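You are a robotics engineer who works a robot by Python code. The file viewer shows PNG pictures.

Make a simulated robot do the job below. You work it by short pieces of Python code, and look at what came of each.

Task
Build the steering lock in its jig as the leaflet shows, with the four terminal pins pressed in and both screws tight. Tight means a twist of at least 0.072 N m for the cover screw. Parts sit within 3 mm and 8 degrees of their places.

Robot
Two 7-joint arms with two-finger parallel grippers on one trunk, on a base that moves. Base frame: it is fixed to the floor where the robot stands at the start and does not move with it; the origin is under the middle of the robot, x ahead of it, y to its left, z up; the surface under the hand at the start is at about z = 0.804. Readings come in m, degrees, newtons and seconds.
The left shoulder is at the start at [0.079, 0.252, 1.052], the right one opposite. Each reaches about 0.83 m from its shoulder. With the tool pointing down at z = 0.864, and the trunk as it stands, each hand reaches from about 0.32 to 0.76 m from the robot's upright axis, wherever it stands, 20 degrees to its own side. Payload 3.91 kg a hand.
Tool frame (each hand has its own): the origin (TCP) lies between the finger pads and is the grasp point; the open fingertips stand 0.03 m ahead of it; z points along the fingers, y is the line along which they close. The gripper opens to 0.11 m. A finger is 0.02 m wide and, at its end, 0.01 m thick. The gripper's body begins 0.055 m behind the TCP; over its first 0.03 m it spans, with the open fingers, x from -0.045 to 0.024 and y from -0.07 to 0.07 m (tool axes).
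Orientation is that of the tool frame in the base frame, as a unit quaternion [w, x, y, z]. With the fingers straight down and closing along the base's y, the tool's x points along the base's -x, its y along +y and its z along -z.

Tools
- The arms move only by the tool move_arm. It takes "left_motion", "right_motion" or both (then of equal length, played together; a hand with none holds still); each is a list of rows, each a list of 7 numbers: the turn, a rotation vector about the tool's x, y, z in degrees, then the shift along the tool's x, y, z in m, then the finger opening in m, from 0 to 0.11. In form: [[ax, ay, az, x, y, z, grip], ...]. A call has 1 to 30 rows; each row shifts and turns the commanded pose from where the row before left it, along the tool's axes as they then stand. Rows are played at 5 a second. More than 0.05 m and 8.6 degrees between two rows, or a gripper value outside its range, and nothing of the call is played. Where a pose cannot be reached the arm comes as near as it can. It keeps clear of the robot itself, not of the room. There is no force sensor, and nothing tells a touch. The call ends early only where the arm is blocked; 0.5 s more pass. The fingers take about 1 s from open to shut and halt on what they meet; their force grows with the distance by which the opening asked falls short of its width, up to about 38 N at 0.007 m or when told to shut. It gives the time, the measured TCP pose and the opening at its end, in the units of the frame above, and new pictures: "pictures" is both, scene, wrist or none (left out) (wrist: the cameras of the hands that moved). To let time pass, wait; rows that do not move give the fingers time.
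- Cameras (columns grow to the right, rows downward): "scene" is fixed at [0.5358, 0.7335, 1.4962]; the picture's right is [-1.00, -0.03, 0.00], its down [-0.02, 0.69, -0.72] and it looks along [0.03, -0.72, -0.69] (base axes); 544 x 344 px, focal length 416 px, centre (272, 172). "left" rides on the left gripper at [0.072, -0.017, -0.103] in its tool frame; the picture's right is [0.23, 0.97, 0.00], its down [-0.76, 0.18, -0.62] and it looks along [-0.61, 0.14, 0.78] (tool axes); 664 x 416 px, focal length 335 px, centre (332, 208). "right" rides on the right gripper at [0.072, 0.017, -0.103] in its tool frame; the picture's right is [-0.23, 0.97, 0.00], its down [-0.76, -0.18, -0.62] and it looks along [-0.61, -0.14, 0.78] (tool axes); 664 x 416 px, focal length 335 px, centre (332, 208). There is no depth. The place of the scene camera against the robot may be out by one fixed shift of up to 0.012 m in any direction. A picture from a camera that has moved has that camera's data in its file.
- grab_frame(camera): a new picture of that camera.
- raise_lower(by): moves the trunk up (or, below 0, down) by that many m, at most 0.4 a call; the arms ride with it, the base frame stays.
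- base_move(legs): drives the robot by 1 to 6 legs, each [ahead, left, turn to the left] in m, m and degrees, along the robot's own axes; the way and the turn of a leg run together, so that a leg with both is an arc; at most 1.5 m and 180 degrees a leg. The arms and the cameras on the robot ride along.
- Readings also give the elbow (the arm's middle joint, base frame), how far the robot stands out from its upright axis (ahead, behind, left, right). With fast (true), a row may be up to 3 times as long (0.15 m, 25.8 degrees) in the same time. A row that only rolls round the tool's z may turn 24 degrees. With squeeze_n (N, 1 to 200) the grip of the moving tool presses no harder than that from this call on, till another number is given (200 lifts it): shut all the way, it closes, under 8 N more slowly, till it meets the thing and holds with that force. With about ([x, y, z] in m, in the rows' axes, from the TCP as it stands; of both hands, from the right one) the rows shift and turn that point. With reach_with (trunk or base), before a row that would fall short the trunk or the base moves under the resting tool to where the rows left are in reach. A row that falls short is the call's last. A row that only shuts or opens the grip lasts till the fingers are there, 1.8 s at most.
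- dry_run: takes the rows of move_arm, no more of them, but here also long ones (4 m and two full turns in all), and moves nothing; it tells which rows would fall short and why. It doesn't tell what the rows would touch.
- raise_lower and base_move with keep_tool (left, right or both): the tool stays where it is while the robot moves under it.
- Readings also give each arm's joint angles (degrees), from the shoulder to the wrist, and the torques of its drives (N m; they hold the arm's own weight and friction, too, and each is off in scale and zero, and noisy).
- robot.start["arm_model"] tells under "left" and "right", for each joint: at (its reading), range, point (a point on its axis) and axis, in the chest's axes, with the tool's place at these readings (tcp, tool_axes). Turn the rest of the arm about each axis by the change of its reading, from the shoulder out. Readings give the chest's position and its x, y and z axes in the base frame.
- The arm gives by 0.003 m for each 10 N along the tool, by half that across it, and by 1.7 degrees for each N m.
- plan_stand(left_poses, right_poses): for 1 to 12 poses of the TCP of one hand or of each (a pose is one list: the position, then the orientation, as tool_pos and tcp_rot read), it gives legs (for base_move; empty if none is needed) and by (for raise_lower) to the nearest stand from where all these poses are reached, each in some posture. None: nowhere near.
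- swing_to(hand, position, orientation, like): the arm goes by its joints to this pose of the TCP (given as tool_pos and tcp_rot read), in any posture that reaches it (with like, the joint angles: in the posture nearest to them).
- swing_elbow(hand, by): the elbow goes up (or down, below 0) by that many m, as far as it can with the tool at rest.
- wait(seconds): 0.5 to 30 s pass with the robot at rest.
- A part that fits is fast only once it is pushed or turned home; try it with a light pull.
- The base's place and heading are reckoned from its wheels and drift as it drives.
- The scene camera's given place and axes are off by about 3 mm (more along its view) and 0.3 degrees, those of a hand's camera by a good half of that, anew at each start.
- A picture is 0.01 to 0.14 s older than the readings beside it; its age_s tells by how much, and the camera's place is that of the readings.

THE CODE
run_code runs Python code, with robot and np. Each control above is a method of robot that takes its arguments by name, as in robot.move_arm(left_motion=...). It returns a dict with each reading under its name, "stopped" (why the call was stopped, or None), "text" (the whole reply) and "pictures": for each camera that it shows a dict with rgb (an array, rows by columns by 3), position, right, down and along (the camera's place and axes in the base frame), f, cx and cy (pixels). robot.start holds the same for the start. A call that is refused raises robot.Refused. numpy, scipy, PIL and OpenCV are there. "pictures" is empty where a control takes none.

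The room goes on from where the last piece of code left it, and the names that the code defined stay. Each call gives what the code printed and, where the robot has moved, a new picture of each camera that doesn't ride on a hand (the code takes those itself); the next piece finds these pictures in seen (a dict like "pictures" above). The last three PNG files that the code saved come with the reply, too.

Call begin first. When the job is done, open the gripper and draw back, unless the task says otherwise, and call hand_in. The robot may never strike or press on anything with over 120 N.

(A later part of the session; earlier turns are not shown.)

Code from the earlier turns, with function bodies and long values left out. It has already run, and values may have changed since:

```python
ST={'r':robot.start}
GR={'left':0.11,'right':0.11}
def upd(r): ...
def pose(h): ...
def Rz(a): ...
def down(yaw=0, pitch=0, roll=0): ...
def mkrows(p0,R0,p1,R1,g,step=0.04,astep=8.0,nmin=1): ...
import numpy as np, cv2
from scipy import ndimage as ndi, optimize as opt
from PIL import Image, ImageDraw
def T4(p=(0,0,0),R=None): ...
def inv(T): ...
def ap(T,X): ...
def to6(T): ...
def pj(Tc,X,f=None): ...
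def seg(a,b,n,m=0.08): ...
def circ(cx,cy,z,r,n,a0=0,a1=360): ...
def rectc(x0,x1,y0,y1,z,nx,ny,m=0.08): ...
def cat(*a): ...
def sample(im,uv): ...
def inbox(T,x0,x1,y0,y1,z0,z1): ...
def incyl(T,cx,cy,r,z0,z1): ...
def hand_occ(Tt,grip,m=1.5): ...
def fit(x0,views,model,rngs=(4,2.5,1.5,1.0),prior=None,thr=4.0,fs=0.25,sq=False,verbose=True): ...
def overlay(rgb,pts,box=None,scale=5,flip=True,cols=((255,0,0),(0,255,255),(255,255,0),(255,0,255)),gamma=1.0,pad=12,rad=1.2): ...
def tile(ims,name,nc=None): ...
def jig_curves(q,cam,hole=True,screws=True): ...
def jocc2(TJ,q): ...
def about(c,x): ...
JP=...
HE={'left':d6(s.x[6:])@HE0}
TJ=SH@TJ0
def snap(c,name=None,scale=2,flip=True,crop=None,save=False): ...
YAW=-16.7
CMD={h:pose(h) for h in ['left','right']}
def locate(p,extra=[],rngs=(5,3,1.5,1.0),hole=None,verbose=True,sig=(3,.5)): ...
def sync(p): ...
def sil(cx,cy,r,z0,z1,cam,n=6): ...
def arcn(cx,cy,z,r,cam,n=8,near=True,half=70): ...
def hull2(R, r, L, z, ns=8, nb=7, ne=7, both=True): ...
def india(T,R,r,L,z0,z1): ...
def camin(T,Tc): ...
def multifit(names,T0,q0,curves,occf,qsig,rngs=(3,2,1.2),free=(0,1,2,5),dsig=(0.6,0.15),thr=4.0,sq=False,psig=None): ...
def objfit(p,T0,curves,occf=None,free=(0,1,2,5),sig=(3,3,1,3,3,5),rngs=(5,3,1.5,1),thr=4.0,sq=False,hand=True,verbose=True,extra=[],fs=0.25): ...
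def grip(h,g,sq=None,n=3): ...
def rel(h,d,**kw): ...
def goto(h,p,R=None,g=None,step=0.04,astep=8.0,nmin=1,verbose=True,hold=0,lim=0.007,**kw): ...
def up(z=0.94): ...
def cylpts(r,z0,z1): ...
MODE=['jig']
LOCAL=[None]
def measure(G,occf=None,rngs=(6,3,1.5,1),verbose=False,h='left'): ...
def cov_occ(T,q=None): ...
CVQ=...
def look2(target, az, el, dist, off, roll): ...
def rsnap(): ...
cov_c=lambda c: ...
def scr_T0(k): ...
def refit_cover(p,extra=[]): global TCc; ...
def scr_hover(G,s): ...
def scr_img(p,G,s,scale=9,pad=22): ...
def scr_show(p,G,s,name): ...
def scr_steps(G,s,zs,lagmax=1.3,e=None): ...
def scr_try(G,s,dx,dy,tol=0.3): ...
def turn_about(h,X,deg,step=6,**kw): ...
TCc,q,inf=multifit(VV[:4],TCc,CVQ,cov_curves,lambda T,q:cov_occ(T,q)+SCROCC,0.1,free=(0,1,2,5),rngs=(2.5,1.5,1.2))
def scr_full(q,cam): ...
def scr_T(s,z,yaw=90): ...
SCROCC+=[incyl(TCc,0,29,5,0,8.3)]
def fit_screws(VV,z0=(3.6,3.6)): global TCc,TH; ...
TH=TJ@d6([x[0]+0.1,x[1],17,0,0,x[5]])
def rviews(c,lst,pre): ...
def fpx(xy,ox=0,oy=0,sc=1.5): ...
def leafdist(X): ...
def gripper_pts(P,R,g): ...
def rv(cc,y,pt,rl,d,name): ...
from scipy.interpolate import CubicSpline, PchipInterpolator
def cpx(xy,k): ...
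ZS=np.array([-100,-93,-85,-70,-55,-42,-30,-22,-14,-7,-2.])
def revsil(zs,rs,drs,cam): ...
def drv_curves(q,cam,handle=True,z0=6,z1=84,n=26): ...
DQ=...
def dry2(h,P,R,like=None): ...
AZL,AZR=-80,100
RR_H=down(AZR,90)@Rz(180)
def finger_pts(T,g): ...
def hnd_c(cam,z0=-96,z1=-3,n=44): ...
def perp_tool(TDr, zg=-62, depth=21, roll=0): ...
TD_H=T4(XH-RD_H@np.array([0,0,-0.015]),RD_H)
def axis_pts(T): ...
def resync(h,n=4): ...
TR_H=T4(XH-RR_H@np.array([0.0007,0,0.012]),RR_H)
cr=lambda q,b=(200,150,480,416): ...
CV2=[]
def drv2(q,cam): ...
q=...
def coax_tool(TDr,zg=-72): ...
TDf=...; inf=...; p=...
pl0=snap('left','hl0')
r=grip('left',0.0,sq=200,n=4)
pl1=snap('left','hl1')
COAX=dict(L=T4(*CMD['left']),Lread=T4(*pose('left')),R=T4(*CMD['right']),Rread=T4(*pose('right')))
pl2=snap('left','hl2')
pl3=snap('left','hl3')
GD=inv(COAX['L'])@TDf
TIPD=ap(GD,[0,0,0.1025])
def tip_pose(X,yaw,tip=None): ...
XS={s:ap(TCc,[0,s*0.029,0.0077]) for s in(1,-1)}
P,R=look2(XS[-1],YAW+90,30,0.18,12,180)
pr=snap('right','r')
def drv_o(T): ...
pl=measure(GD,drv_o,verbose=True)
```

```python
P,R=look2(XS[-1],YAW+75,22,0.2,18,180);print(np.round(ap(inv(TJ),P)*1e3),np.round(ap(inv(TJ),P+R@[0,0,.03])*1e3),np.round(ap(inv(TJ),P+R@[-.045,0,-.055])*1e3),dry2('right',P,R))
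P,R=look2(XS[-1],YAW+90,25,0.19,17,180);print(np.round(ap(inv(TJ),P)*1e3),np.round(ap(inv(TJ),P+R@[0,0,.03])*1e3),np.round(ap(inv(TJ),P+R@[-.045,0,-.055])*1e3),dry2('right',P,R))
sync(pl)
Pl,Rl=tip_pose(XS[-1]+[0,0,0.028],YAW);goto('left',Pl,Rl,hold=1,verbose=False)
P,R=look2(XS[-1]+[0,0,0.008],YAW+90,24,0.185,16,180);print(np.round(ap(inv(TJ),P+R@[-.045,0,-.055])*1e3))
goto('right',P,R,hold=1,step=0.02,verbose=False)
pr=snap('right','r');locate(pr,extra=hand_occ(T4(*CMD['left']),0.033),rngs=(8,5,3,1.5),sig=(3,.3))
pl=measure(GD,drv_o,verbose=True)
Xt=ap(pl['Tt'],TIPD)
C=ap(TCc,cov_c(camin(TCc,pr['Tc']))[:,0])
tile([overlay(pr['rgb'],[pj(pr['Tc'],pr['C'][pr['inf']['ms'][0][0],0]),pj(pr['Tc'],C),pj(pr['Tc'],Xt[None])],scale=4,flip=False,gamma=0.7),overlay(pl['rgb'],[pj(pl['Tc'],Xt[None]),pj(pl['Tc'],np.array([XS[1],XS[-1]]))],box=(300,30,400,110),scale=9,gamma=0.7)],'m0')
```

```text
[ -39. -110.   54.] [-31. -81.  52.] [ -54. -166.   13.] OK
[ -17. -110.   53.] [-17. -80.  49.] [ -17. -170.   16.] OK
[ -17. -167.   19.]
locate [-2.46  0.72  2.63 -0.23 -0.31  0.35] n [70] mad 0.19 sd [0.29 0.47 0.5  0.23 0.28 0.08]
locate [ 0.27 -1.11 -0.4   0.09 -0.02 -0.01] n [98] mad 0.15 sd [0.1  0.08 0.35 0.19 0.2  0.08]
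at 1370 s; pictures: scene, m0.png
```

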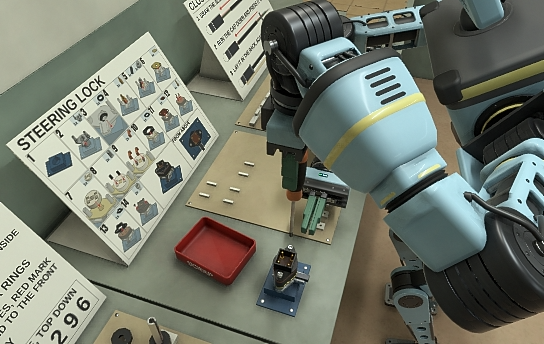

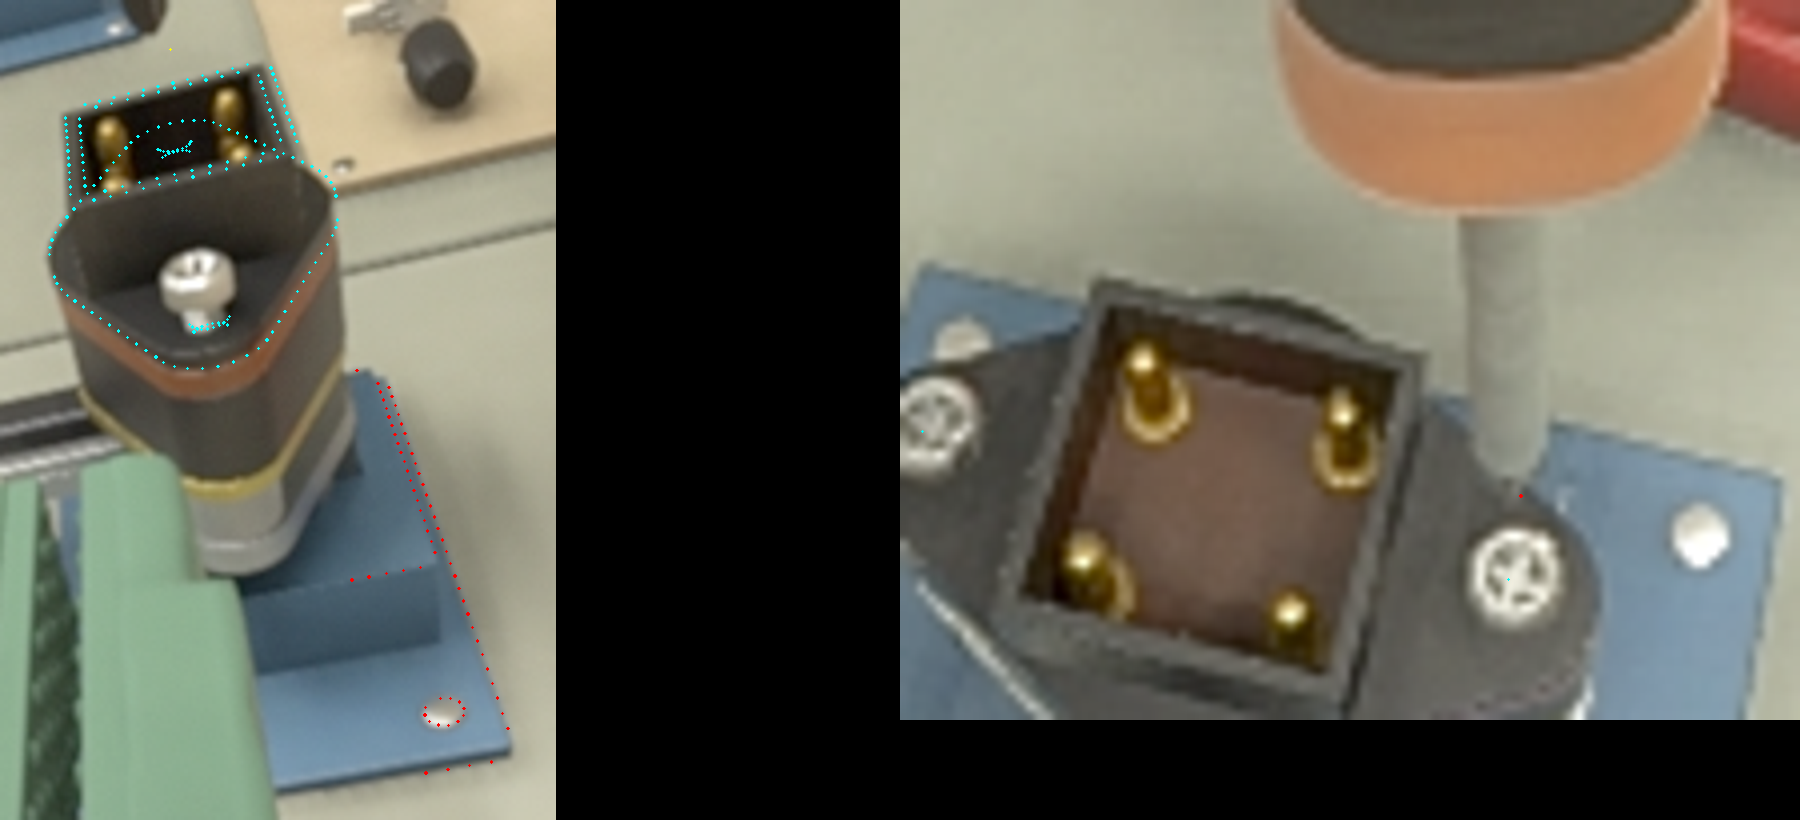

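```python
print(pj(pr['Tc'],Xt),ap(inv(TJ),Xt)*1e3,ap(inv(TJ),XS[-1])*1e3,pose('left')[0],pl['Tt'][:3,3])
tile([overlay(pr['rgb'],[pj(pr['Tc'],Xt[None])],box=(200,0,500,200),scale=5,flip=False,gamma=0.7,rad=3)],'m0')
```

```text
[355.6514  29.3106] [  0.838  -30.6459  85.7071] [  0.2565 -29.531   58.1525] [0.5187 0.2896 1.0833] [0.52   0.2871 1.0814]
at 1370 s; pictures: m0.png
```

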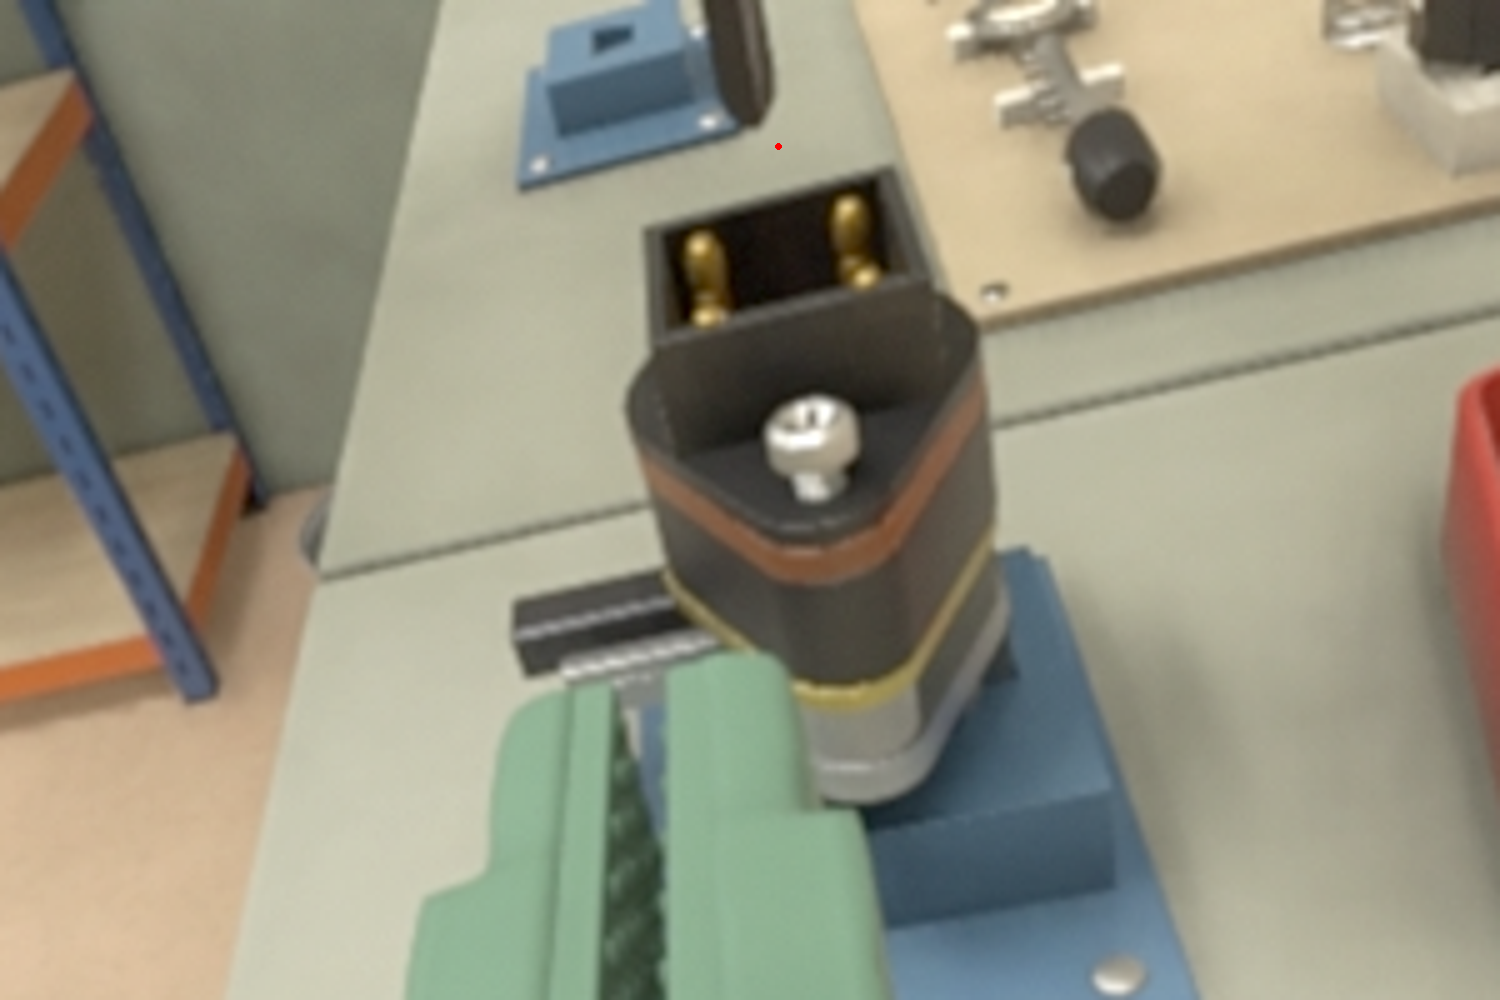

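```python
def side_loc(pr,verbose=True,guess=None,extra=[],rngs=(4,2.5,1.5)):
    Tc0=pr['Tc'] if guess is None else guess
    cam=camin(TCc,Tc0)
    R_,r_,L,t,hp,bx,by,w,bh=CVQ
    cc=[rectc(-bx,bx,-by,by,bh,14,14,0.08)]+[seg((sx*bx,sy*by,0),(sx*bx,sy*by,bh),6,0.15) for sx in(1,-1) for sy in(1,-1)]
    cc+=[hull2(21.9,8.45,29,-3.1,12,8,9),hull2(21.9,8.45,29,-7.0,12,8,9)]
    C=cat(ap(TCc,cat(*cc)),ap(TJ,jig_curves(JP,camin(TJ,Tc0),hole=False)))
    occ=jocc2(TJ,JP)+hand_occ(pr['Tt'],pr['grip'],2)+[india(TCc,21.3,7.9,29,-40,-0.3),inbox(TCc,-bx+.4,bx-.4,-by+.4,by-.4,0,bh-.4),inbox(TH,-46,-15,-10,10,-6,8)]+SCROCC+extra
    c=TCc[:3,3]
    x,inf=fit(np.zeros(6),[dict(rgb=pr['rgb'],occ=occ)],lambda x,k:(about(c,x)@Tc0,C),rngs=rngs,prior=lambda x:x/np.r_[[3]*3,[.5]*3],verbose=False,thr=3)
    pr['Tc']=about(c,x)@Tc0;pr['uv']=pj(pr['Tc'],C[inf['ms'][0][0],0])
    if verbose: print('side',np.round(x,2),inf['n'],'mad %.2f'%inf['mad'],np.round(inf['sd'],2))
    return pr
side_loc(pr);TcR=pr['Tc'].copy()
def left_loc(G=None):
    p=measure(GD,drv_o)
    T,inf=objfit(p,TCc,cov_c,cov_occ,free=(0,1),sig=(1,1,1,1,1,1),extra=SCROCC+drv_o(p['Tt']@GD),rngs=(2,1.2),verbose=False)
    p['dcov']=to6(inv(TCc)@T)[:2];p['cinf']=inf
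    return p
CAL2=[]
for yw in(YAW,YAW+90,YAW+135,YAW-90,YAW-180,YAW-45,YAW):
    if CAL2 and abs(yw-CAL2[-1][0])>150: goto('left',*tip_pose(XS[-1]+[0,0,0.024],(yw+CAL2[-1][0])/2),verbose=False,astep=20)
    goto('left',*tip_pose(XS[-1]+[0,0,0.024],yw),hold=1,verbose=False,astep=20)
    pl=left_loc();CAL2.append((yw,pl,rsnap()));print(round(yw),np.round(to6(inv(T4(*CMD['left']))@pl['Tt']),2),np.round(pl['dcov'],2),pl['inf']['n'],ST['r']['left_joint angles'][5:],ST['r']['left_joint torques'][6])
tile([overlay(pr['rgb'],[pr['uv']],scale=2.2,flip=False,gamma=0.7)]+[overlay(c[2]['rgb'],[pj(TcR,ap(c[1]['Tt'],TIPD)[None])],box=(330,0,380,50),scale=9,flip=False,gamma=0.7,rad=2) for c in CAL2],'m0',4)
```

```text
side [ 0.3  -0.99  0.6   1.41  0.11  0.23] [203] mad 0.31 [0.06 0.19 0.1  0.1  0.05 0.07]
-17 [-0.8  -0.04  0.81 -0.03  0.06  0.07] [ 0.64 -0.34] [101] [-112.7, 37.2] -0.11
73 [ 0.73 -0.24  0.09  0.27  0.17 -0.08] [ 0.19 -0.05] [125] [-110.6, 127.0] -0.14
118 [ 0.73  0.33  0.09  0.05 -0.01 -0.25] [ 0.55 -0.29] [126] [-109.7, 171.8] -0.09
-107 [-1.38 -2.02  0.91 -0.57 -0.22 -0.18] [-0.18 -0.16] [83] [-115.1, -50.8] -0.06
-197 [ 1.2   1.55  0.99  0.01  0.02 -0.26] [ 0.77 -0.4 ] [78] [-115.2, -140.3] -0.09
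-62 [-1.37  0.15  0.62  0.01  0.15 -0.22] [ 0.49 -0.42] [76] [-111.6, -7.8] -0.06
-17 [-1.18 -0.66  0.45  0.02 -0.13 -0.26] [ 0.58 -0.28] [97] [-110.6, 36.9] -0.17
at 1381 s; pictures: scene, m0.png
```

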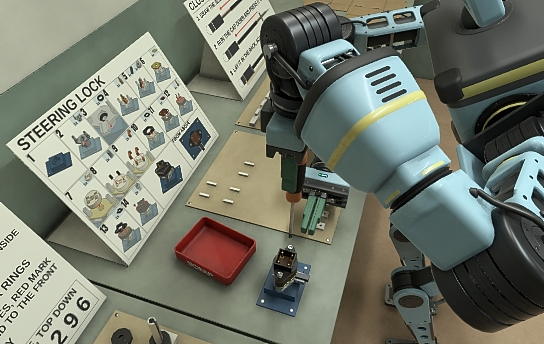

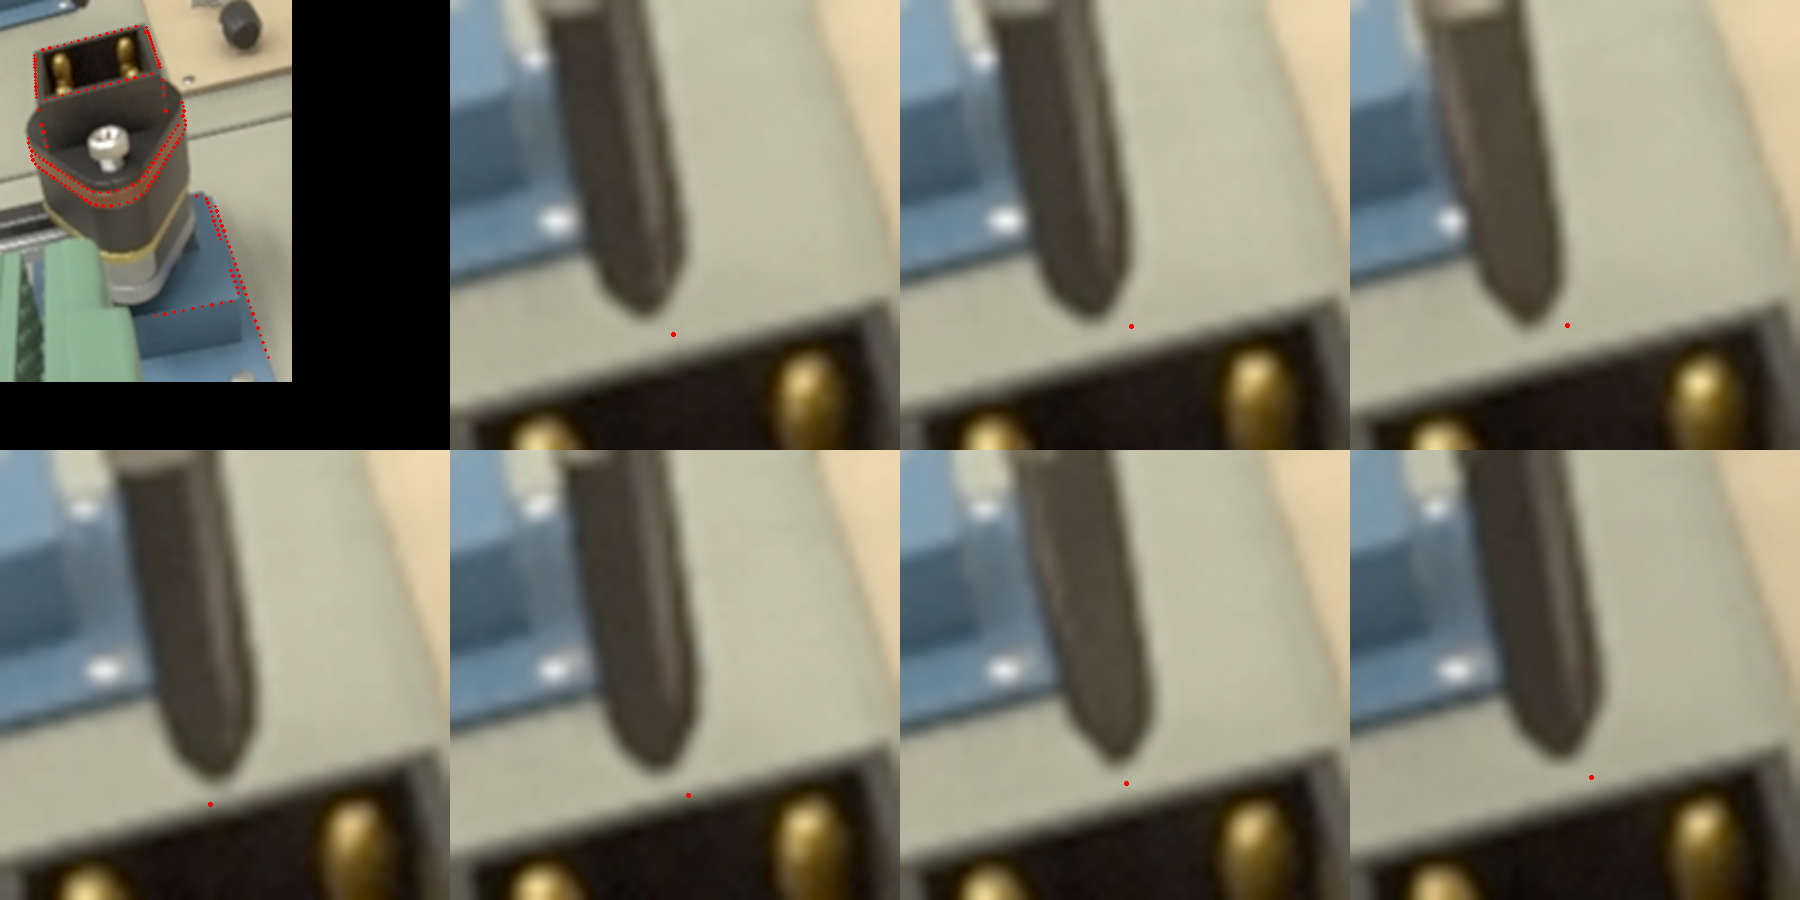

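```python
TIPD=np.array([1.1,-0.36,173.8])*1e-3
goto('left',*tip_pose(XS[-1]+[0,0,0.04],YAW),verbose=False)
Pr=CMD['right'];goto('right',Pr[0]+TJ[:3,:3]@[0,-0.04,0.03],verbose=False)
a=(pose('left')[0],pose('right')[0])
r=upd(robot.raise_lower(by=0.08,keep_tool='both'));print(r['stopped'],r['left_joint angles'],r['right_joint angles'],(pose('left')[0]-a[0])*1e3,(pose('right')[0]-a[1])*1e3)
print([l for l in r['text'].split('\n') if 'chest' in l or 'trunk' in l])
```

```text
None [150.3, 67.3, -102.6, 110.8, 108.4, -101.9, 35.5] [101.7, 1.1, -108.5, 94.1, -44.2, -18.6, -59.7] [ 1.8 -0.7 -1.5] [ 0.3 -0.2 -1.4]
['trunk travel left (down, up): [-0.394, 0.12]', 'chest position: [0.086, -0.0146, 1.1383]', 'chest axes: [[0.8794, -0.1233, -0.4598], [0.1388, 0.9903, 0.0], [0.4554, -0.0638, 0.888]]']
at 1384 s; pictures: scene
```

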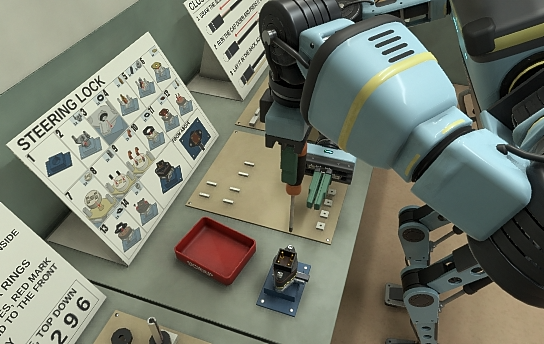

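```python
P,R=look2(XS[-1]+[0,0,0.004],YAW+90,22,0.185,16,180);print(np.round(ap(inv(TJ),P+R@[-.045,0,-.055])*1e3),dry2('right',P,R))
goto('right',P,R,hold=1,step=0.02)
pr=snap('right','r');side_loc(pr,rngs=(8,5,3,1.5));TcR=pr['Tc'].copy()
def left_loc():
    p=measure(GD,drv_o)
    T,inf=objfit(p,TCc,cov_c,cov_occ,free=(0,1),sig=(1,1,1,1,1,1),extra=SCROCC+drv_o(p['Tt']@GD),rngs=(2,1.2),verbose=False)
    p['dcov']=to6(inv(TCc)@T)[:2];p['cinf']=inf
    S=T4(TCc[:3,3]-T[:3,3]);p['Tc']=S@p['Tc'];p['Tt']=S@p['Tt']
    return p
def tip_err(p,X): return TJ[:3,:3].T@(ap(p['Tt'],TIPD)-X)*1e3
def cmd_tip(): return ap(T4(*CMD['left']),TIPD)
def cmd_yaw(): R=CMD['left'][1];return np.degrees(np.arctan2(-R[1,0],-R[0,0]))
def spin(deg,dz=0,step=15,hold=1):
    # turn about the vertical through the commanded tip; dz in mm over the turn
    P,R=CMD['left'];X=cmd_tip();n=max(1,int(np.ceil(abs(deg)/step)));rows=[];Pc,Rc=P,R
    for i in range(1,n+1):
        D=Rz(deg*i/n);Pn=X+D@(P-X)+[0,0,dz*1e-3*i/n];Rn=D@R
        rows+=mkrows(Pc,Rc,Pn,Rn,GR['left'],1.0,100,1);Pc,Rc=Pn,Rn
    rows+=[[0,0,0,0,0,0,GR['left']]]*hold
    for i in range(0,len(rows),30):
        r=upd(robot.move_arm(left_motion=rows[i:i+30]))
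        if r['stopped'] or 'out of reach' in r['text']: print('!!!',r['stopped'],r['text'][:400]);CMD['left']=pose('left');raise RuntimeError('short')
    CMD['left']=(Pc,Rc);return r
X24=XS[-1]+[0,0,0.024]
goto('left',*tip_pose(X24,YAW+67),hold=1,verbose=False,astep=8);pl=left_loc();sync(pl);goto('left',*tip_pose(X24,YAW+67),hold=1,verbose=False)
spin(60,step=8)
ims=[]
for k in range(7):
    if k: r=spin(-45,step=8)
    pl=left_loc();q=rsnap();ims.append(overlay(q['rgb'],[pj(TcR,ap(pl['Tt'],TIPD)[None]),pj(TcR,np.array([X24,XS[-1]]))],box=(335,5,380,100),scale=6,flip=False,gamma=0.7,rad=2))
    print(round(cmd_yaw()-YAW),'tip',np.round(tip_err(pl,X24),2),np.round(pl['dcov'],2),ST['r']['left_joint angles'][5:],ST['r']['left_joint torques'][6])
tile(ims,'m0')
```

```text
[ -17. -166.   10.] OK
right at [0.4788 0.223  0.8703] err mm [-1.2  4.  -0. ] rot err [-0.27  0.28  0.4 ] grip 0.0033 t 1385.2
side [-2.26  1.97  2.    0.8  -0.05  0.81] [218] mad 0.25 [0.04 0.11 0.06 0.07 0.03 0.06]
127 tip [-0.83  0.33 -0.86] [ 0.72 -0.05] [-98.5, 161.6] -0.1
82 tip [-1.28 -0.36 -0.09] [-0.44 -0.02] [-99.0, 116.9] -0.09
37 tip [-0.79  0.4  -0.29] [-0.19  0.03] [-100.1, 72.4] -0.09
-8 tip [-1.12  1.05 -0.84] [ 0.09 -0.03] [-101.0, 27.8] -0.13
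-53 tip [-1.13  0.41 -1.18] [-0.01 -0.37] [-101.1, -16.9] -0.01
BAD LOCATE 0.28742081284105375 [82] [ 0.8834  1.9709  1.8703  0.1695 -0.1997  0.2286]
Traceback (most recent call last):
  File "code199", line 30, in <module>
    pl=left_loc();q=rsnap();ims.append(overlay(q['rgb'],[pj(TcR,ap(pl['Tt'],TIPD)[None]),pj(TcR,np.array([X24,XS[-1]]))],box=(335,5,380,100),scale=6,flip=False,gamma=0.7,rad=2))
  File "code199", line 5, in left_loc
    p=measure(GD,drv_o)
  File "code95", line 5, in measure
    p=_measure(G,occf,rngs,verbose,h)
  File "code131", line 15, in _measure
    print('BAD LOCATE',best['inf']['mad'],best['inf']['n'],to6(inv(Trd)@best['Tt']));raise RuntimeError('locate')
                                                                                     ^^^^^^^^^^^^^^^^^^^^^^^^^^^^
RuntimeError: locate
at 1399 s; pictures: scene
```

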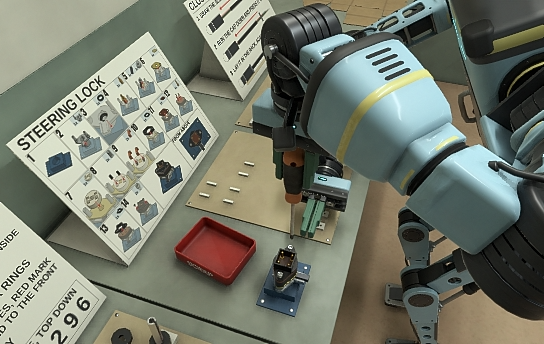

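```python
def left_loc():
    p=snap('left','a');locate(p,extra=drv_o(p['Tt']@GD),rngs=(5,3,1.5,1),verbose=False,sig=(2,.3))
    if p['inf']['mad']>0.4 or p['inf']['n'][0]<40:
        p=snap('left','a');p['Tt']=T4(p['tp'],p['tR']);p['Tc']=p['Tt']@HE['left'];locate(p,extra=drv_o(p['Tt']@GD),rngs=(4,2.5,1.5,1),verbose=False,sig=(2,.3))
        if p['inf']['mad']>0.4: print('poor locate',p['inf']['mad'],p['inf']['n'])
    T,inf=objfit(p,TCc,cov_c,cov_occ,free=(0,1),sig=(1,1,1,1,1,1),extra=SCROCC+drv_o(p['Tt']@GD),rngs=(2,1.2),verbose=False)
    p['dcov']=to6(inv(TCc)@T)[:2];p['cinf']=inf
    S=T4(TCc[:3,3]-T[:3,3]);p['Tc']=S@p['Tc'];p['Tt']=S@p['Tt']
    return p
for k in range(3):
    if k: r=spin(-45 if k==1 else -40,step=8)
    pl=left_loc();q=rsnap();ims.append(overlay(q['rgb'],[pj(TcR,ap(pl['Tt'],TIPD)[None]),pj(TcR,np.array([X24,XS[-1]]))],box=(335,5,380,100),scale=6,flip=False,gamma=0.7,rad=2))
    print(round(cmd_yaw()-YAW),'tip',np.round(tip_err(pl,X24),2),np.round(pl['dcov'],2),ST['r']['left_joint angles'][5:],ST['r']['left_joint torques'][6])
tile(ims[:7],'m0')
tq=[upd(robot.wait(seconds=0.5))['left_joint torques'][6] for _ in range(12)];print(tq,np.mean(tq),np.std(tq))
g=robot.grab_frame(camera='left');print(g.keys())
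```

```text
-98 tip [-2.01  0.53 -1.62] [0.23 0.18] [-102.2, -61.8] -0.06
-143 tip [-0.69  0.66 -2.19] [-0.01  0.12] [-103.1, -106.5] -0.07
177 tip [-1.36  1.45 -1.  ] [0.2  0.42] [-104.0, -146.5] -0.02
[-0.06, -0.12, -0.12, -0.08, -0.02, -0.11, -0.09, -0.08, 0.0, -0.05, -0.09, -0.04] -0.07166666666666667 0.03693086634360056
dict_keys(['stopped', 'text', 'taken', 'pictures'])
at 1408 s; pictures: scene, m0.png
```

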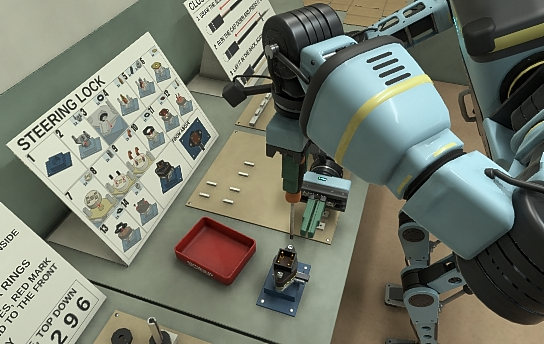

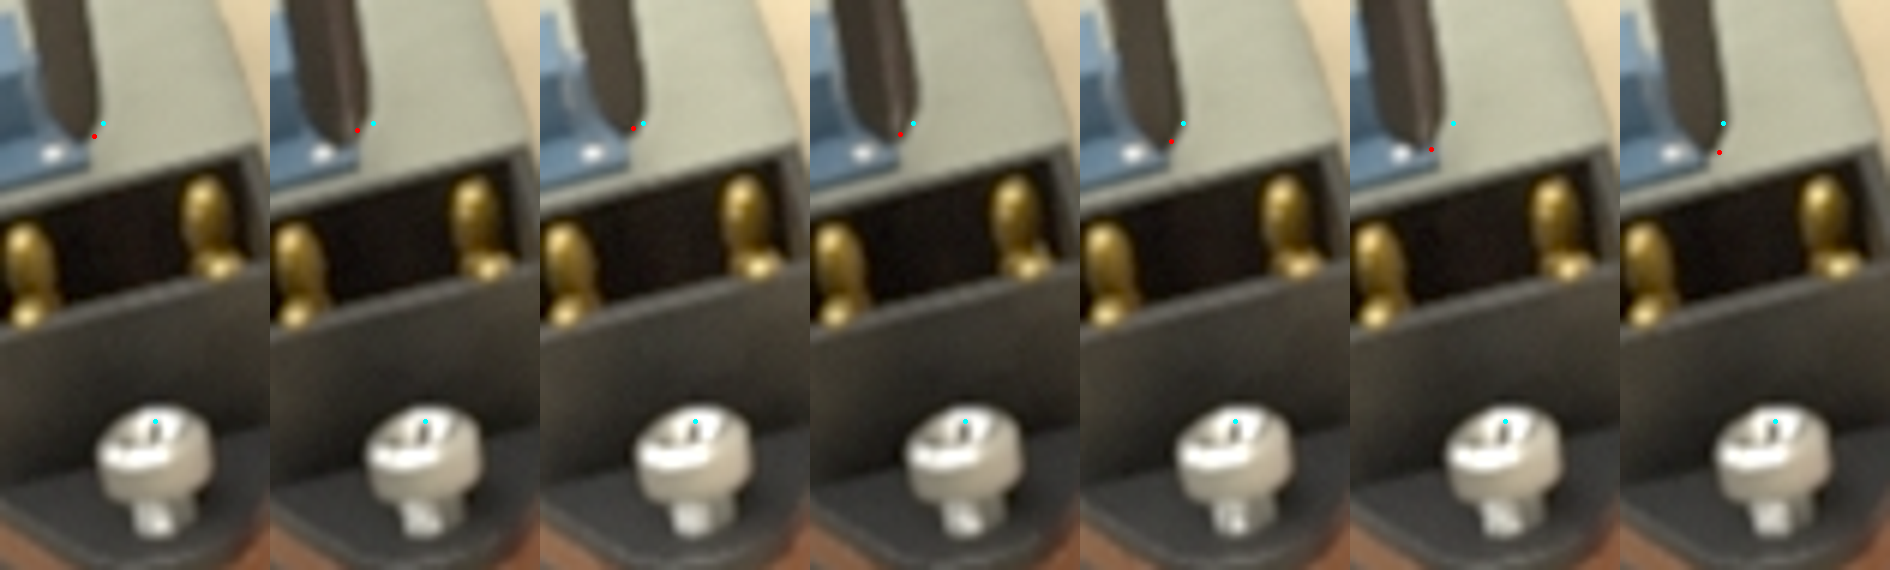

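```python
YW=[-183.0]
def turn(deg,dz=0,step=15):
    r=spin(deg,dz,step);YW[0]+=deg;return r
def tip_servo(X,tol=0.45,ztol=0.8,n=8):
    for k in range(n):
        p=left_loc();e=tip_err(p,X)
        if np.hypot(*e[:2])<tol*(1+0.08*k) and abs(e[2])<ztol or k==n-1:break
        d=-e.copy()
        if abs(d[2])<ztol:d[2]=0
        rel('left',TJ[:3,:3]@d,hold=1,verbose=False,step=0.008)
    sync(p);print(' tip servo',k,np.round(e,2),'cover',np.round(p['dcov'],2));return p,e
def rimg(q,s,pts=[],w=18,h0=22,h1=22,scale=9,gamma=0.5):
    u,v=pj(TcR,XS[s]);return overlay(q['rgb'],pts or [np.zeros((1,2))],box=(u-w,v-h0,u+w,v+h1),scale=scale,flip=False,gamma=gamma)
def tip_z(X,z):
    cur=(cmd_tip()[2]-X[2])*1e3;rel('left',(0,0,z-cur),hold=1,verbose=False,step=0.003,lim=0.02)
def look_tip(X):
    C=CMD['left'];lag=(pose('left')[0]-C[0])[2]
    if lag>0.002: CMD['left']=(C[0]+[0,0,lag],C[1])
    p=left_loc();CMD['left']=C
    return p,tip_err(p,X)
turn(250)
X=XS[-1]+TJ[:3,:3]@[0.0003,0,0]
goto('left',*tip_pose(X+[0,0,0.010],YAW+YW[0]),hold=1,verbose=False,step=0.008)
tip_servo(X+[0,0,0.008],tol=1,n=3)
tip_servo(X+[0,0,0.0025])
ims=[rimg(rsnap(),-1)]
for z in(0,-2,-3.5,-5,-6.5):
    tip_z(X,z);p,e=look_tip(X);ims.append(rimg(rsnap(),-1));print(z,np.round(e,2),'lag %.1f'%(e[2]-z),ST['r']['left_joint torques'])
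    if e[2]-z>2.2:break
tile(ims,'m0',6)
```

```text
tip servo 1 [-0.63 -0.1  -0.61] cover [0.32 0.06]
 tip servo 6 [-0.11  0.2   0.67] cover [0.2  0.16]
0 [0.21 0.29 0.26] lag 0.3 [12.38, -4.57, 7.76, -0.13, 0.12, 0.0, 0.0]
-2 [-0.03 -0.08 -1.95] lag 0.1 [12.18, -3.96, 8.3, -0.07, 0.02, 0.0, 0.0]
-3.5 [ 0.06  0.02 -2.79] lag 0.7 [11.02, -4.33, 7.28, -0.25, 0.04, 0.1, -0.07]
-5 [ 0.03 -0.01 -2.81] lag 2.2 [10.23, -4.13, 6.81, 0.23, -0.01, 0.02, 0.01]
-6.5 [ 0.08 -0.01 -2.85] lag 3.6 [9.71, -4.78, 5.74, 0.41, 0.18, 0.01, -0.05]
at 1419 s; pictures: scene, m0.png
```

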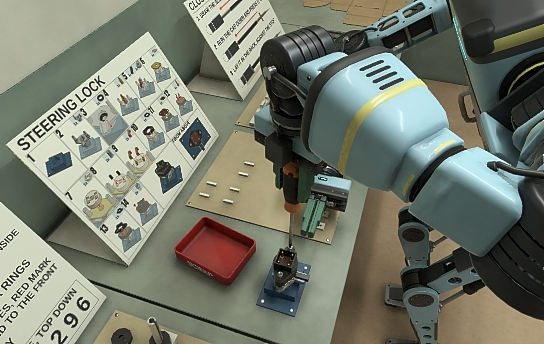

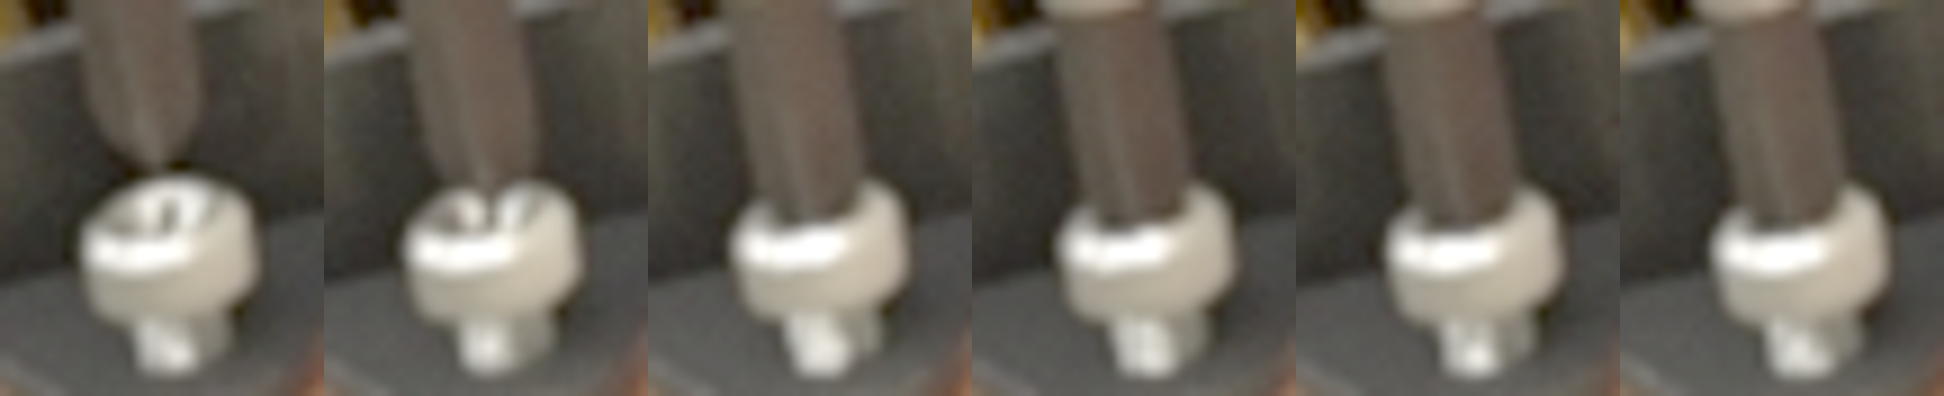

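```python
def tq7(n=6):
    v=[ST['r']['left_joint torques'][6]]+[upd(robot.wait(seconds=0.5))['left_joint torques'][6] for _ in range(n-1)]
    return float(np.mean(v))
TOT={-1:0.0,1:0.0};DRV=[]
def drive(s,X,degs,lag=2.6,n=4,show=True,name='m0'):
    ims=[]
    for d in degs:
        turn(-d,step=9);TOT[s]+=d
        p,e=look_tip(X);cz=(cmd_tip()[2]-X[2])*1e3;t=tq7(n)
        DRV.append((s,TOT[s],YW[0],e,t))
        print('turned %.0f yaw %.0f tip'%(TOT[s],YW[0]),np.round(e,2),'lag %.1f'%(e[2]-cz),'tq7 %.3f'%t,'cover',np.round(p['dcov'],2),'j7',ST['r']['left_joint angles'][6])
        ims.append(rimg(rsnap(),s,scale=8))
        if abs(e[2]-cz-lag)>0.8: tip_z(X,e[2]-lag)
    if show: tile(ims,name,6)
    return p,e
tip_z(X,-5.5)
p,e=drive(-1,X,[24,45,45,45,45])
```

```text
turned 24 yaw 43 tip [-0.1   0.12 -3.03] lag 2.5 tq7 -0.030 cover [-0.29 -0.63] j7 78.6
turned 69 yaw -2 tip [-0.12 -0.01 -3.37] lag 2.1 tq7 -0.082 cover [ 0.02 -0.36] j7 33.7
turned 114 yaw -47 tip [-0.14 -0.11 -3.7 ] lag 1.8 tq7 -0.090 cover [-0.23 -0.66] j7 -11.3
turned 159 yaw -92 tip [-0.44 -0.19 -4.25] lag 1.2 tq7 -0.107 cover [ 0.12 -0.35] j7 -55.3
turned 204 yaw -137 tip [-0.14 -1.45 -4.06] lag 2.8 tq7 -0.055 cover [-0.13 -0.07] j7 -100.3
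at 1435 s; pictures: scene, m0.png
```

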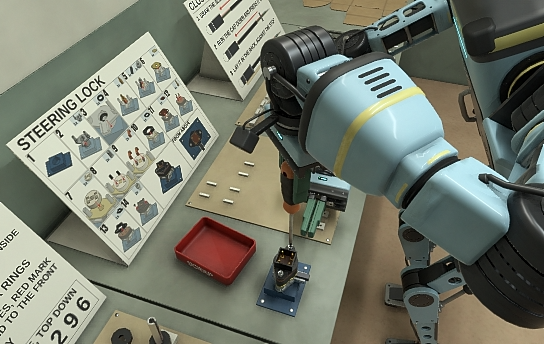

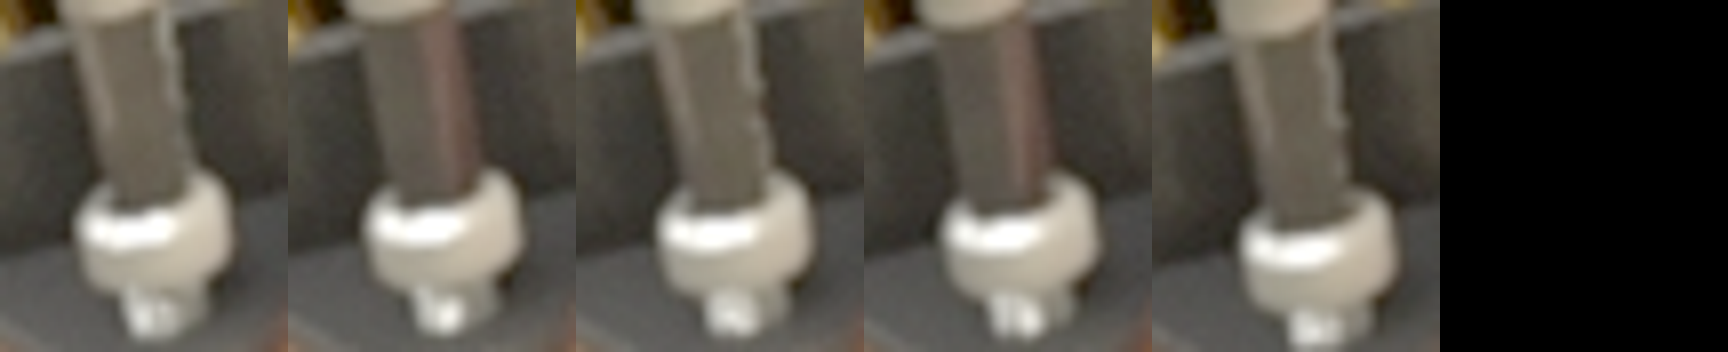

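```python
def screw_h(q,s,z0):
    # height of the screw's head over the cover, from the side picture
    qq=dict(q);qq['Tc']=TcR
    Tcov,i1=objfit(qq,TCc,lambda c:cat(rectc(-CVQ[5],CVQ[5],-CVQ[6],CVQ[6],CVQ[8],14,14,0.08),hull2(21.9,8.45,29,-3.1,12,8,9),hull2(21.9,8.45,29,-7.0,12,8,9)),lambda T:[india(T,21.3,7.9,29,-40,-0.3),inbox(T,-15.3,15.3,-16.3,16.3,0,13.6)],free=(0,1,2,3),sig=(1,1,1,1.5,1,1),rngs=(3,2,1.2),verbose=False,thr=3,extra=SCROCC)
    T,i2=objfit(qq,Tcov@T4([0,s*0.029,z0*1e-3]),lambda c:cat(arcn(0,0,0.1,4.46,c,14,True,80),sil(0,0,4.46,0.3,3,c,4),arcn(0,0,4.0,3.6,c,12,False,70)),None,free=(0,2),sig=(1,1,2,1,1,1),rngs=(4,2.5,1.5),verbose=False)
    h=to6(inv(Tcov)@T);print('  side: cover',np.round(to6(inv(TCc)@Tcov)[:4],2),'screw x %.2f h %.2f'%(h[0],h[2]),i2['n'],'mad %.2f'%i2['mad']);return h[2],i2
def lift_out(X,z=3.5):
    turn(3);tip_z(X,z)
lift_out(X)
q=rsnap();h,i2=screw_h(q,-1,3.2)
h0,_=screw_h(CAL2[0][2],-1,3.7) if False else (None,None)
p=left_loc();print(np.round(tip_err(p,X),2),p['dcov'])
tile([rimg(q,-1,[i2['uv']],w=40,h0=45,h1=45,scale=8,gamma=0.6)],'m0')
```

```text
side: cover [-0.7   0.2  -0.49 -0.96] screw x 0.45 h 2.66 [33] mad 0.69
[ 0.08 -1.49  3.38] [-0.0144  0.2974]
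at 1437 s; pictures: scene, m0.png
```

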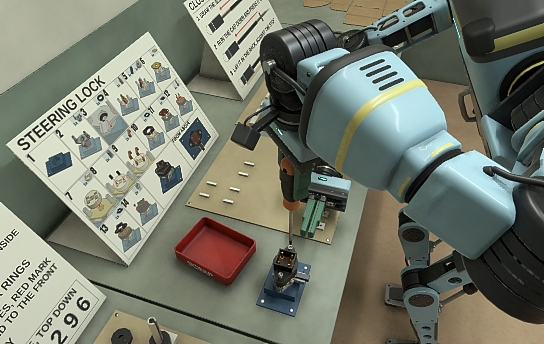

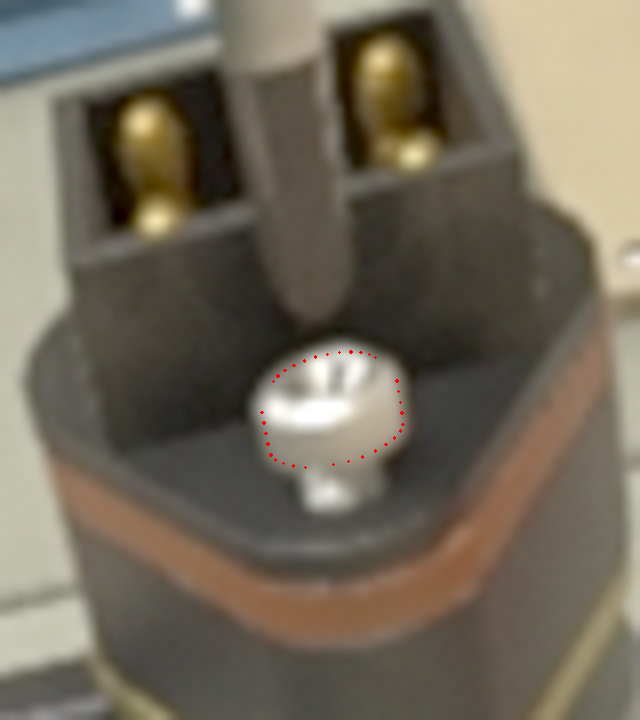

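```python
def regshift(a,b,mask,d0=(0,0),rng=4):
    ga=ndi.gaussian_filter(a.astype(np.float32),(0.6,0.6,0));gb=ndi.gaussian_filter(b.astype(np.float32),(0.6,0.6,0))
    vv,uu=np.nonzero(mask);uv=np.stack([uu+.5,vv+.5],1);A=ga[vv,uu];A=(A-A.mean(0)).ravel();A/=np.linalg.norm(A)
    def c(d):
        B=sample(gb,(uv+d)[None])[0];B=(B-B.mean(0)).ravel();return -(A@B)/np.linalg.norm(B)
    g=[np.array(d0)+[x,y] for x in np.arange(-3,3.1,1) for y in np.arange(-rng,rng+.1,1)];d=min(g,key=c)
    s=opt.minimize(c,d,method='Nelder-Mead',options=dict(xatol=0.02,fatol=1e-6,initial_simplex=[d,d+[.5,0],d+[0,.5]]));return s.x,-s.fun
def hullmask(P,Tc,dil=0):
    m=np.zeros((416,664),np.uint8);cv2.fillConvexPoly(m,cv2.convexHull(np.round(pj(Tc,P)-.5).astype(np.int32)),1)
    return ndi.binary_dilation(m,iterations=dil) if dil else m>0
class Gap:
    def __init__(S,ref,s,h0,Tc,off=(0,0)):
        S.ref=ref['rgb'];S.h0=h0;T=TCc@T4([0,s*0.029,h0*1e-3])
        cam=camin(T,Tc);head=hullmask(ap(T,cylpts(4.5,0,3.5)),Tc,2)
        inner=hullmask(ap(T,cylpts(3.3,3.2,14)),Tc,0)|hullmask(ap(T,cylpts(2.9,-h0,-1.2)),Tc,0)
        S.mA=np.roll(head&~inner,off,(1,0))
        a=np.degrees(np.arctan2(cam[1],cam[0]))
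        band=hullmask(ap(TCc,cat(circ(0,s*29,-2,8.5,12,a-80,a+80),circ(0,s*29,-9,8.5,12,a-80,a+80))[:,0]),Tc,1)
        S.mB=np.roll(band,off,(1,0))
        u=pj(Tc,ap(T,np.array([[0,0,0],[0,0,-0.001]])));S.v=u[1]-u[0]
    def __call__(S,q,hg):
        dB,cB=regshift(S.ref,q['rgb'],S.mB);dA,cA=regshift(S.ref,q['rgb'],S.mA,dB+S.v*(S.h0-hg),3)
        h=S.h0-(dA-dB)@S.v/(S.v@S.v);print('  gap %.2f'%h,'stack shift px',np.round(dB,2),'corr %.2f %.2f'%(cA,cB));return h
GAP={-1:Gap(pr,-1,3.7,TcR,off=(-1,2))}
h=GAP[-1](q,3.2)
m=pr['rgb'].copy();m[GAP[-1].mA,2]=255;m[GAP[-1].mB,1]=200
tile([rimg(dict(rgb=m),-1,w=30,h0=20,h1=45,scale=8,gamma=0.8)],'m1')
def reenter(s,X,back,depth):
    turn(back,step=20)
    tip_servo(X+[0,0,(depth+5.0)*1e-3],tol=0.55,ztol=1.0,n=6)
    tip_z(X,depth+1.0);tip_z(X,depth-2.6)
    p,e=look_tip(X);print(' re-entered',np.round(e,2),'expected %.2f'%depth);return e
e=reenter(-1,X,267,-3.3)
if abs(e[2]+3.3)<0.8: p,e=drive(-1,X,[90,90,90],n=3)
```

```text
gap 3.24 stack shift px [-0.31  0.03] corr 1.00 0.98
 tip servo 2 [ 0.24 -0.56 -0.38] cover [ 0.16 -0.04]
 re-entered [-0.29  0.5  -3.99] expected -3.30
turned 294 yaw 43 tip [-0.34  0.16 -3.73] lag 2.2 tq7 -0.090 cover [-0.39 -0.22] j7 78.4
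turned 384 yaw -47 tip [-0.4   0.12 -4.19] lag 1.7 tq7 -0.063 cover [-0.46 -0.36] j7 -11.0
turned 474 yaw -137 tip [-0.42  0.33 -4.98] lag 1.8 tq7 -0.083 cover [ 0.19 -0.72] j7 -100.5
at 1454 s; pictures: scene, m1.png, m0.png
```

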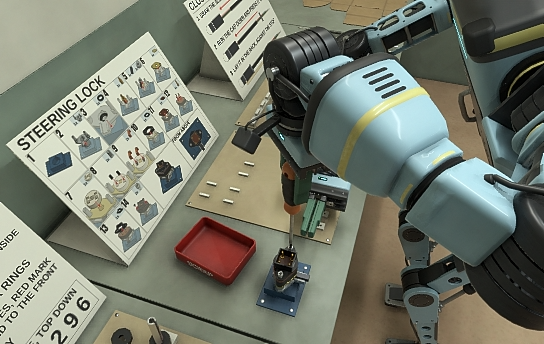

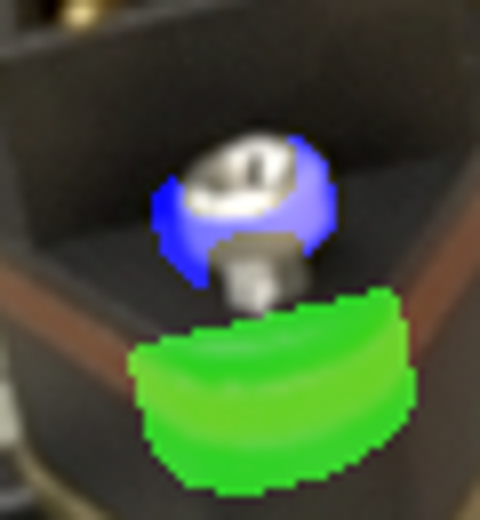

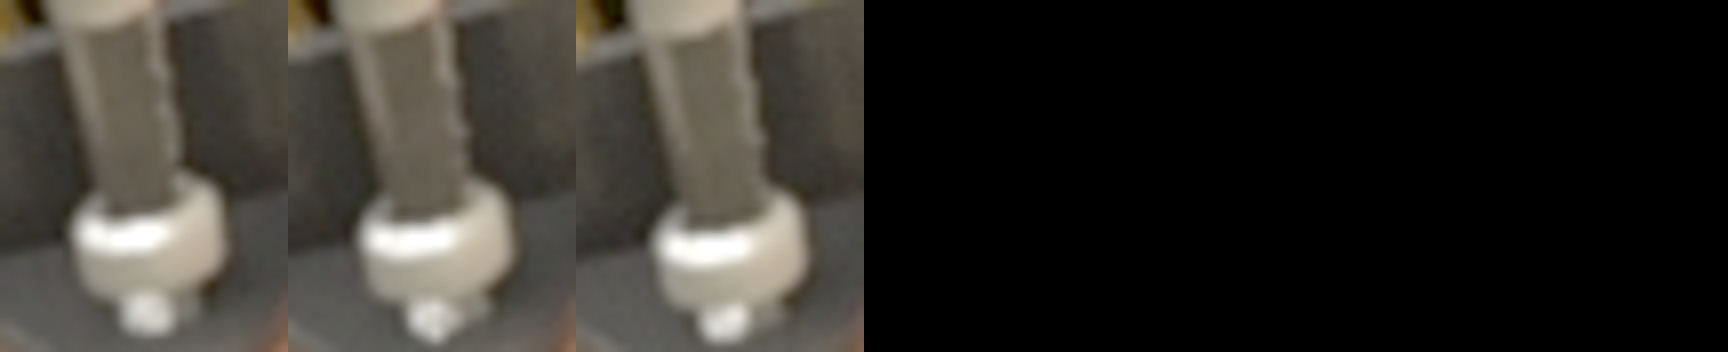

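```python
GH={-1:[(204,3.24)],1:[]};DEP={-1:-3.99+0.46}   # tip depth at re-entry = DEP - (3.7-gap)
def stroke(s,X,degs=(90,90,90),stop=1.25):
    lift_out(X,-(3.7-GH[s][-1][1])+2.5);q=rsnap();h=GAP[s](q,3.7-TOT[s]/360*0.8);GH[s].append((TOT[s],h))
    if h<stop: return h,q,False
    dep=DEP[s]-(3.7-h)
    e=reenter(s,X,130-YW[0]+0.0 if False else 267,dep)
    if abs(e[2]-dep)>0.9: print('not seated in the recess');return h,q,False
    drive(s,X,degs,n=2,show=False);return h,q,True
ims=[]
for k in range(3):
    h,q,ok=stroke(-1,X);ims.append(rimg(q,-1,h1=30,scale=8))
    if not ok:break
tile(ims,'m0');print(GH)
```

```text
gap 2.61 stack shift px [-1.9  1. ] corr 0.99 0.98
 tip servo 1 [-0.35 -0.34  0.33] cover [-0.01 -0.21]
 re-entered [-0.07  0.51 -4.61] expected -4.62
turned 564 yaw 43 tip [-0.19 -0.34 -4.73] lag 2.5 tq7 -0.055 cover [ 0.05 -0.94] j7 78.8
turned 654 yaw -47 tip [-0.32 -1.66 -5.01] lag 2.2 tq7 -0.080 cover [ 0.09 -0.73] j7 -10.8
turned 744 yaw -137 tip [-0.08 -1.42 -5.44] lag 1.8 tq7 -0.060 cover [ 0.46 -0.67] j7 -100.9
  gap 1.97 stack shift px [-1.08  0.51] corr 0.99 0.98
 tip servo 1 [-0.41  0.01 -0.27] cover [0.11 0.05]
 re-entered [ 0.07  0.68 -5.36] expected -5.26
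turned 834 yaw 43 tip [ 0.01  0.21 -5.3 ] lag 2.6 tq7 -0.055 cover [-0.57 -1.16] j7 78.6
turned 924 yaw -47 tip [-0.17  0.24 -5.46] lag 2.4 tq7 -0.090 cover [-0.4  -0.43] j7 -10.9
turned 1014 yaw -137 tip [-0.2  -1.3  -5.67] lag 2.2 tq7 -0.065 cover [ 0.15 -0.02] j7 -101.1
  gap 1.41 stack shift px [-2.1   0.76] corr 0.98 0.98
 tip servo 1 [ 0.53  0.13 -0.36] cover [-0.   -0.03]
 re-entered [-0.16  0.55 -5.91] expected -5.82
turned 1104 yaw 43 tip [-0.29  0.09 -5.7 ] lag 2.7 tq7 -0.080 cover [-0.66 -0.77] j7 78.8
turned 1194 yaw -47 tip [-0.36 -1.7  -6.3 ] lag 2.1 tq7 -0.060 cover [-0.41  0.43] j7 -11.4
turned 1284 yaw -137 tip [ 0.12 -1.28 -6.65] lag 1.8 tq7 -0.070 cover [0.85 0.43] j7 -101.3
{-1: [(204, 3.24), (474.0, np.float64(2.612632811547919)), (744.0, np.float64(1.9678181629104272)), (1014.0, np.float64(1.4080747103509692))], 1: []}
at 1502 s; pictures: scene, m0.png
```

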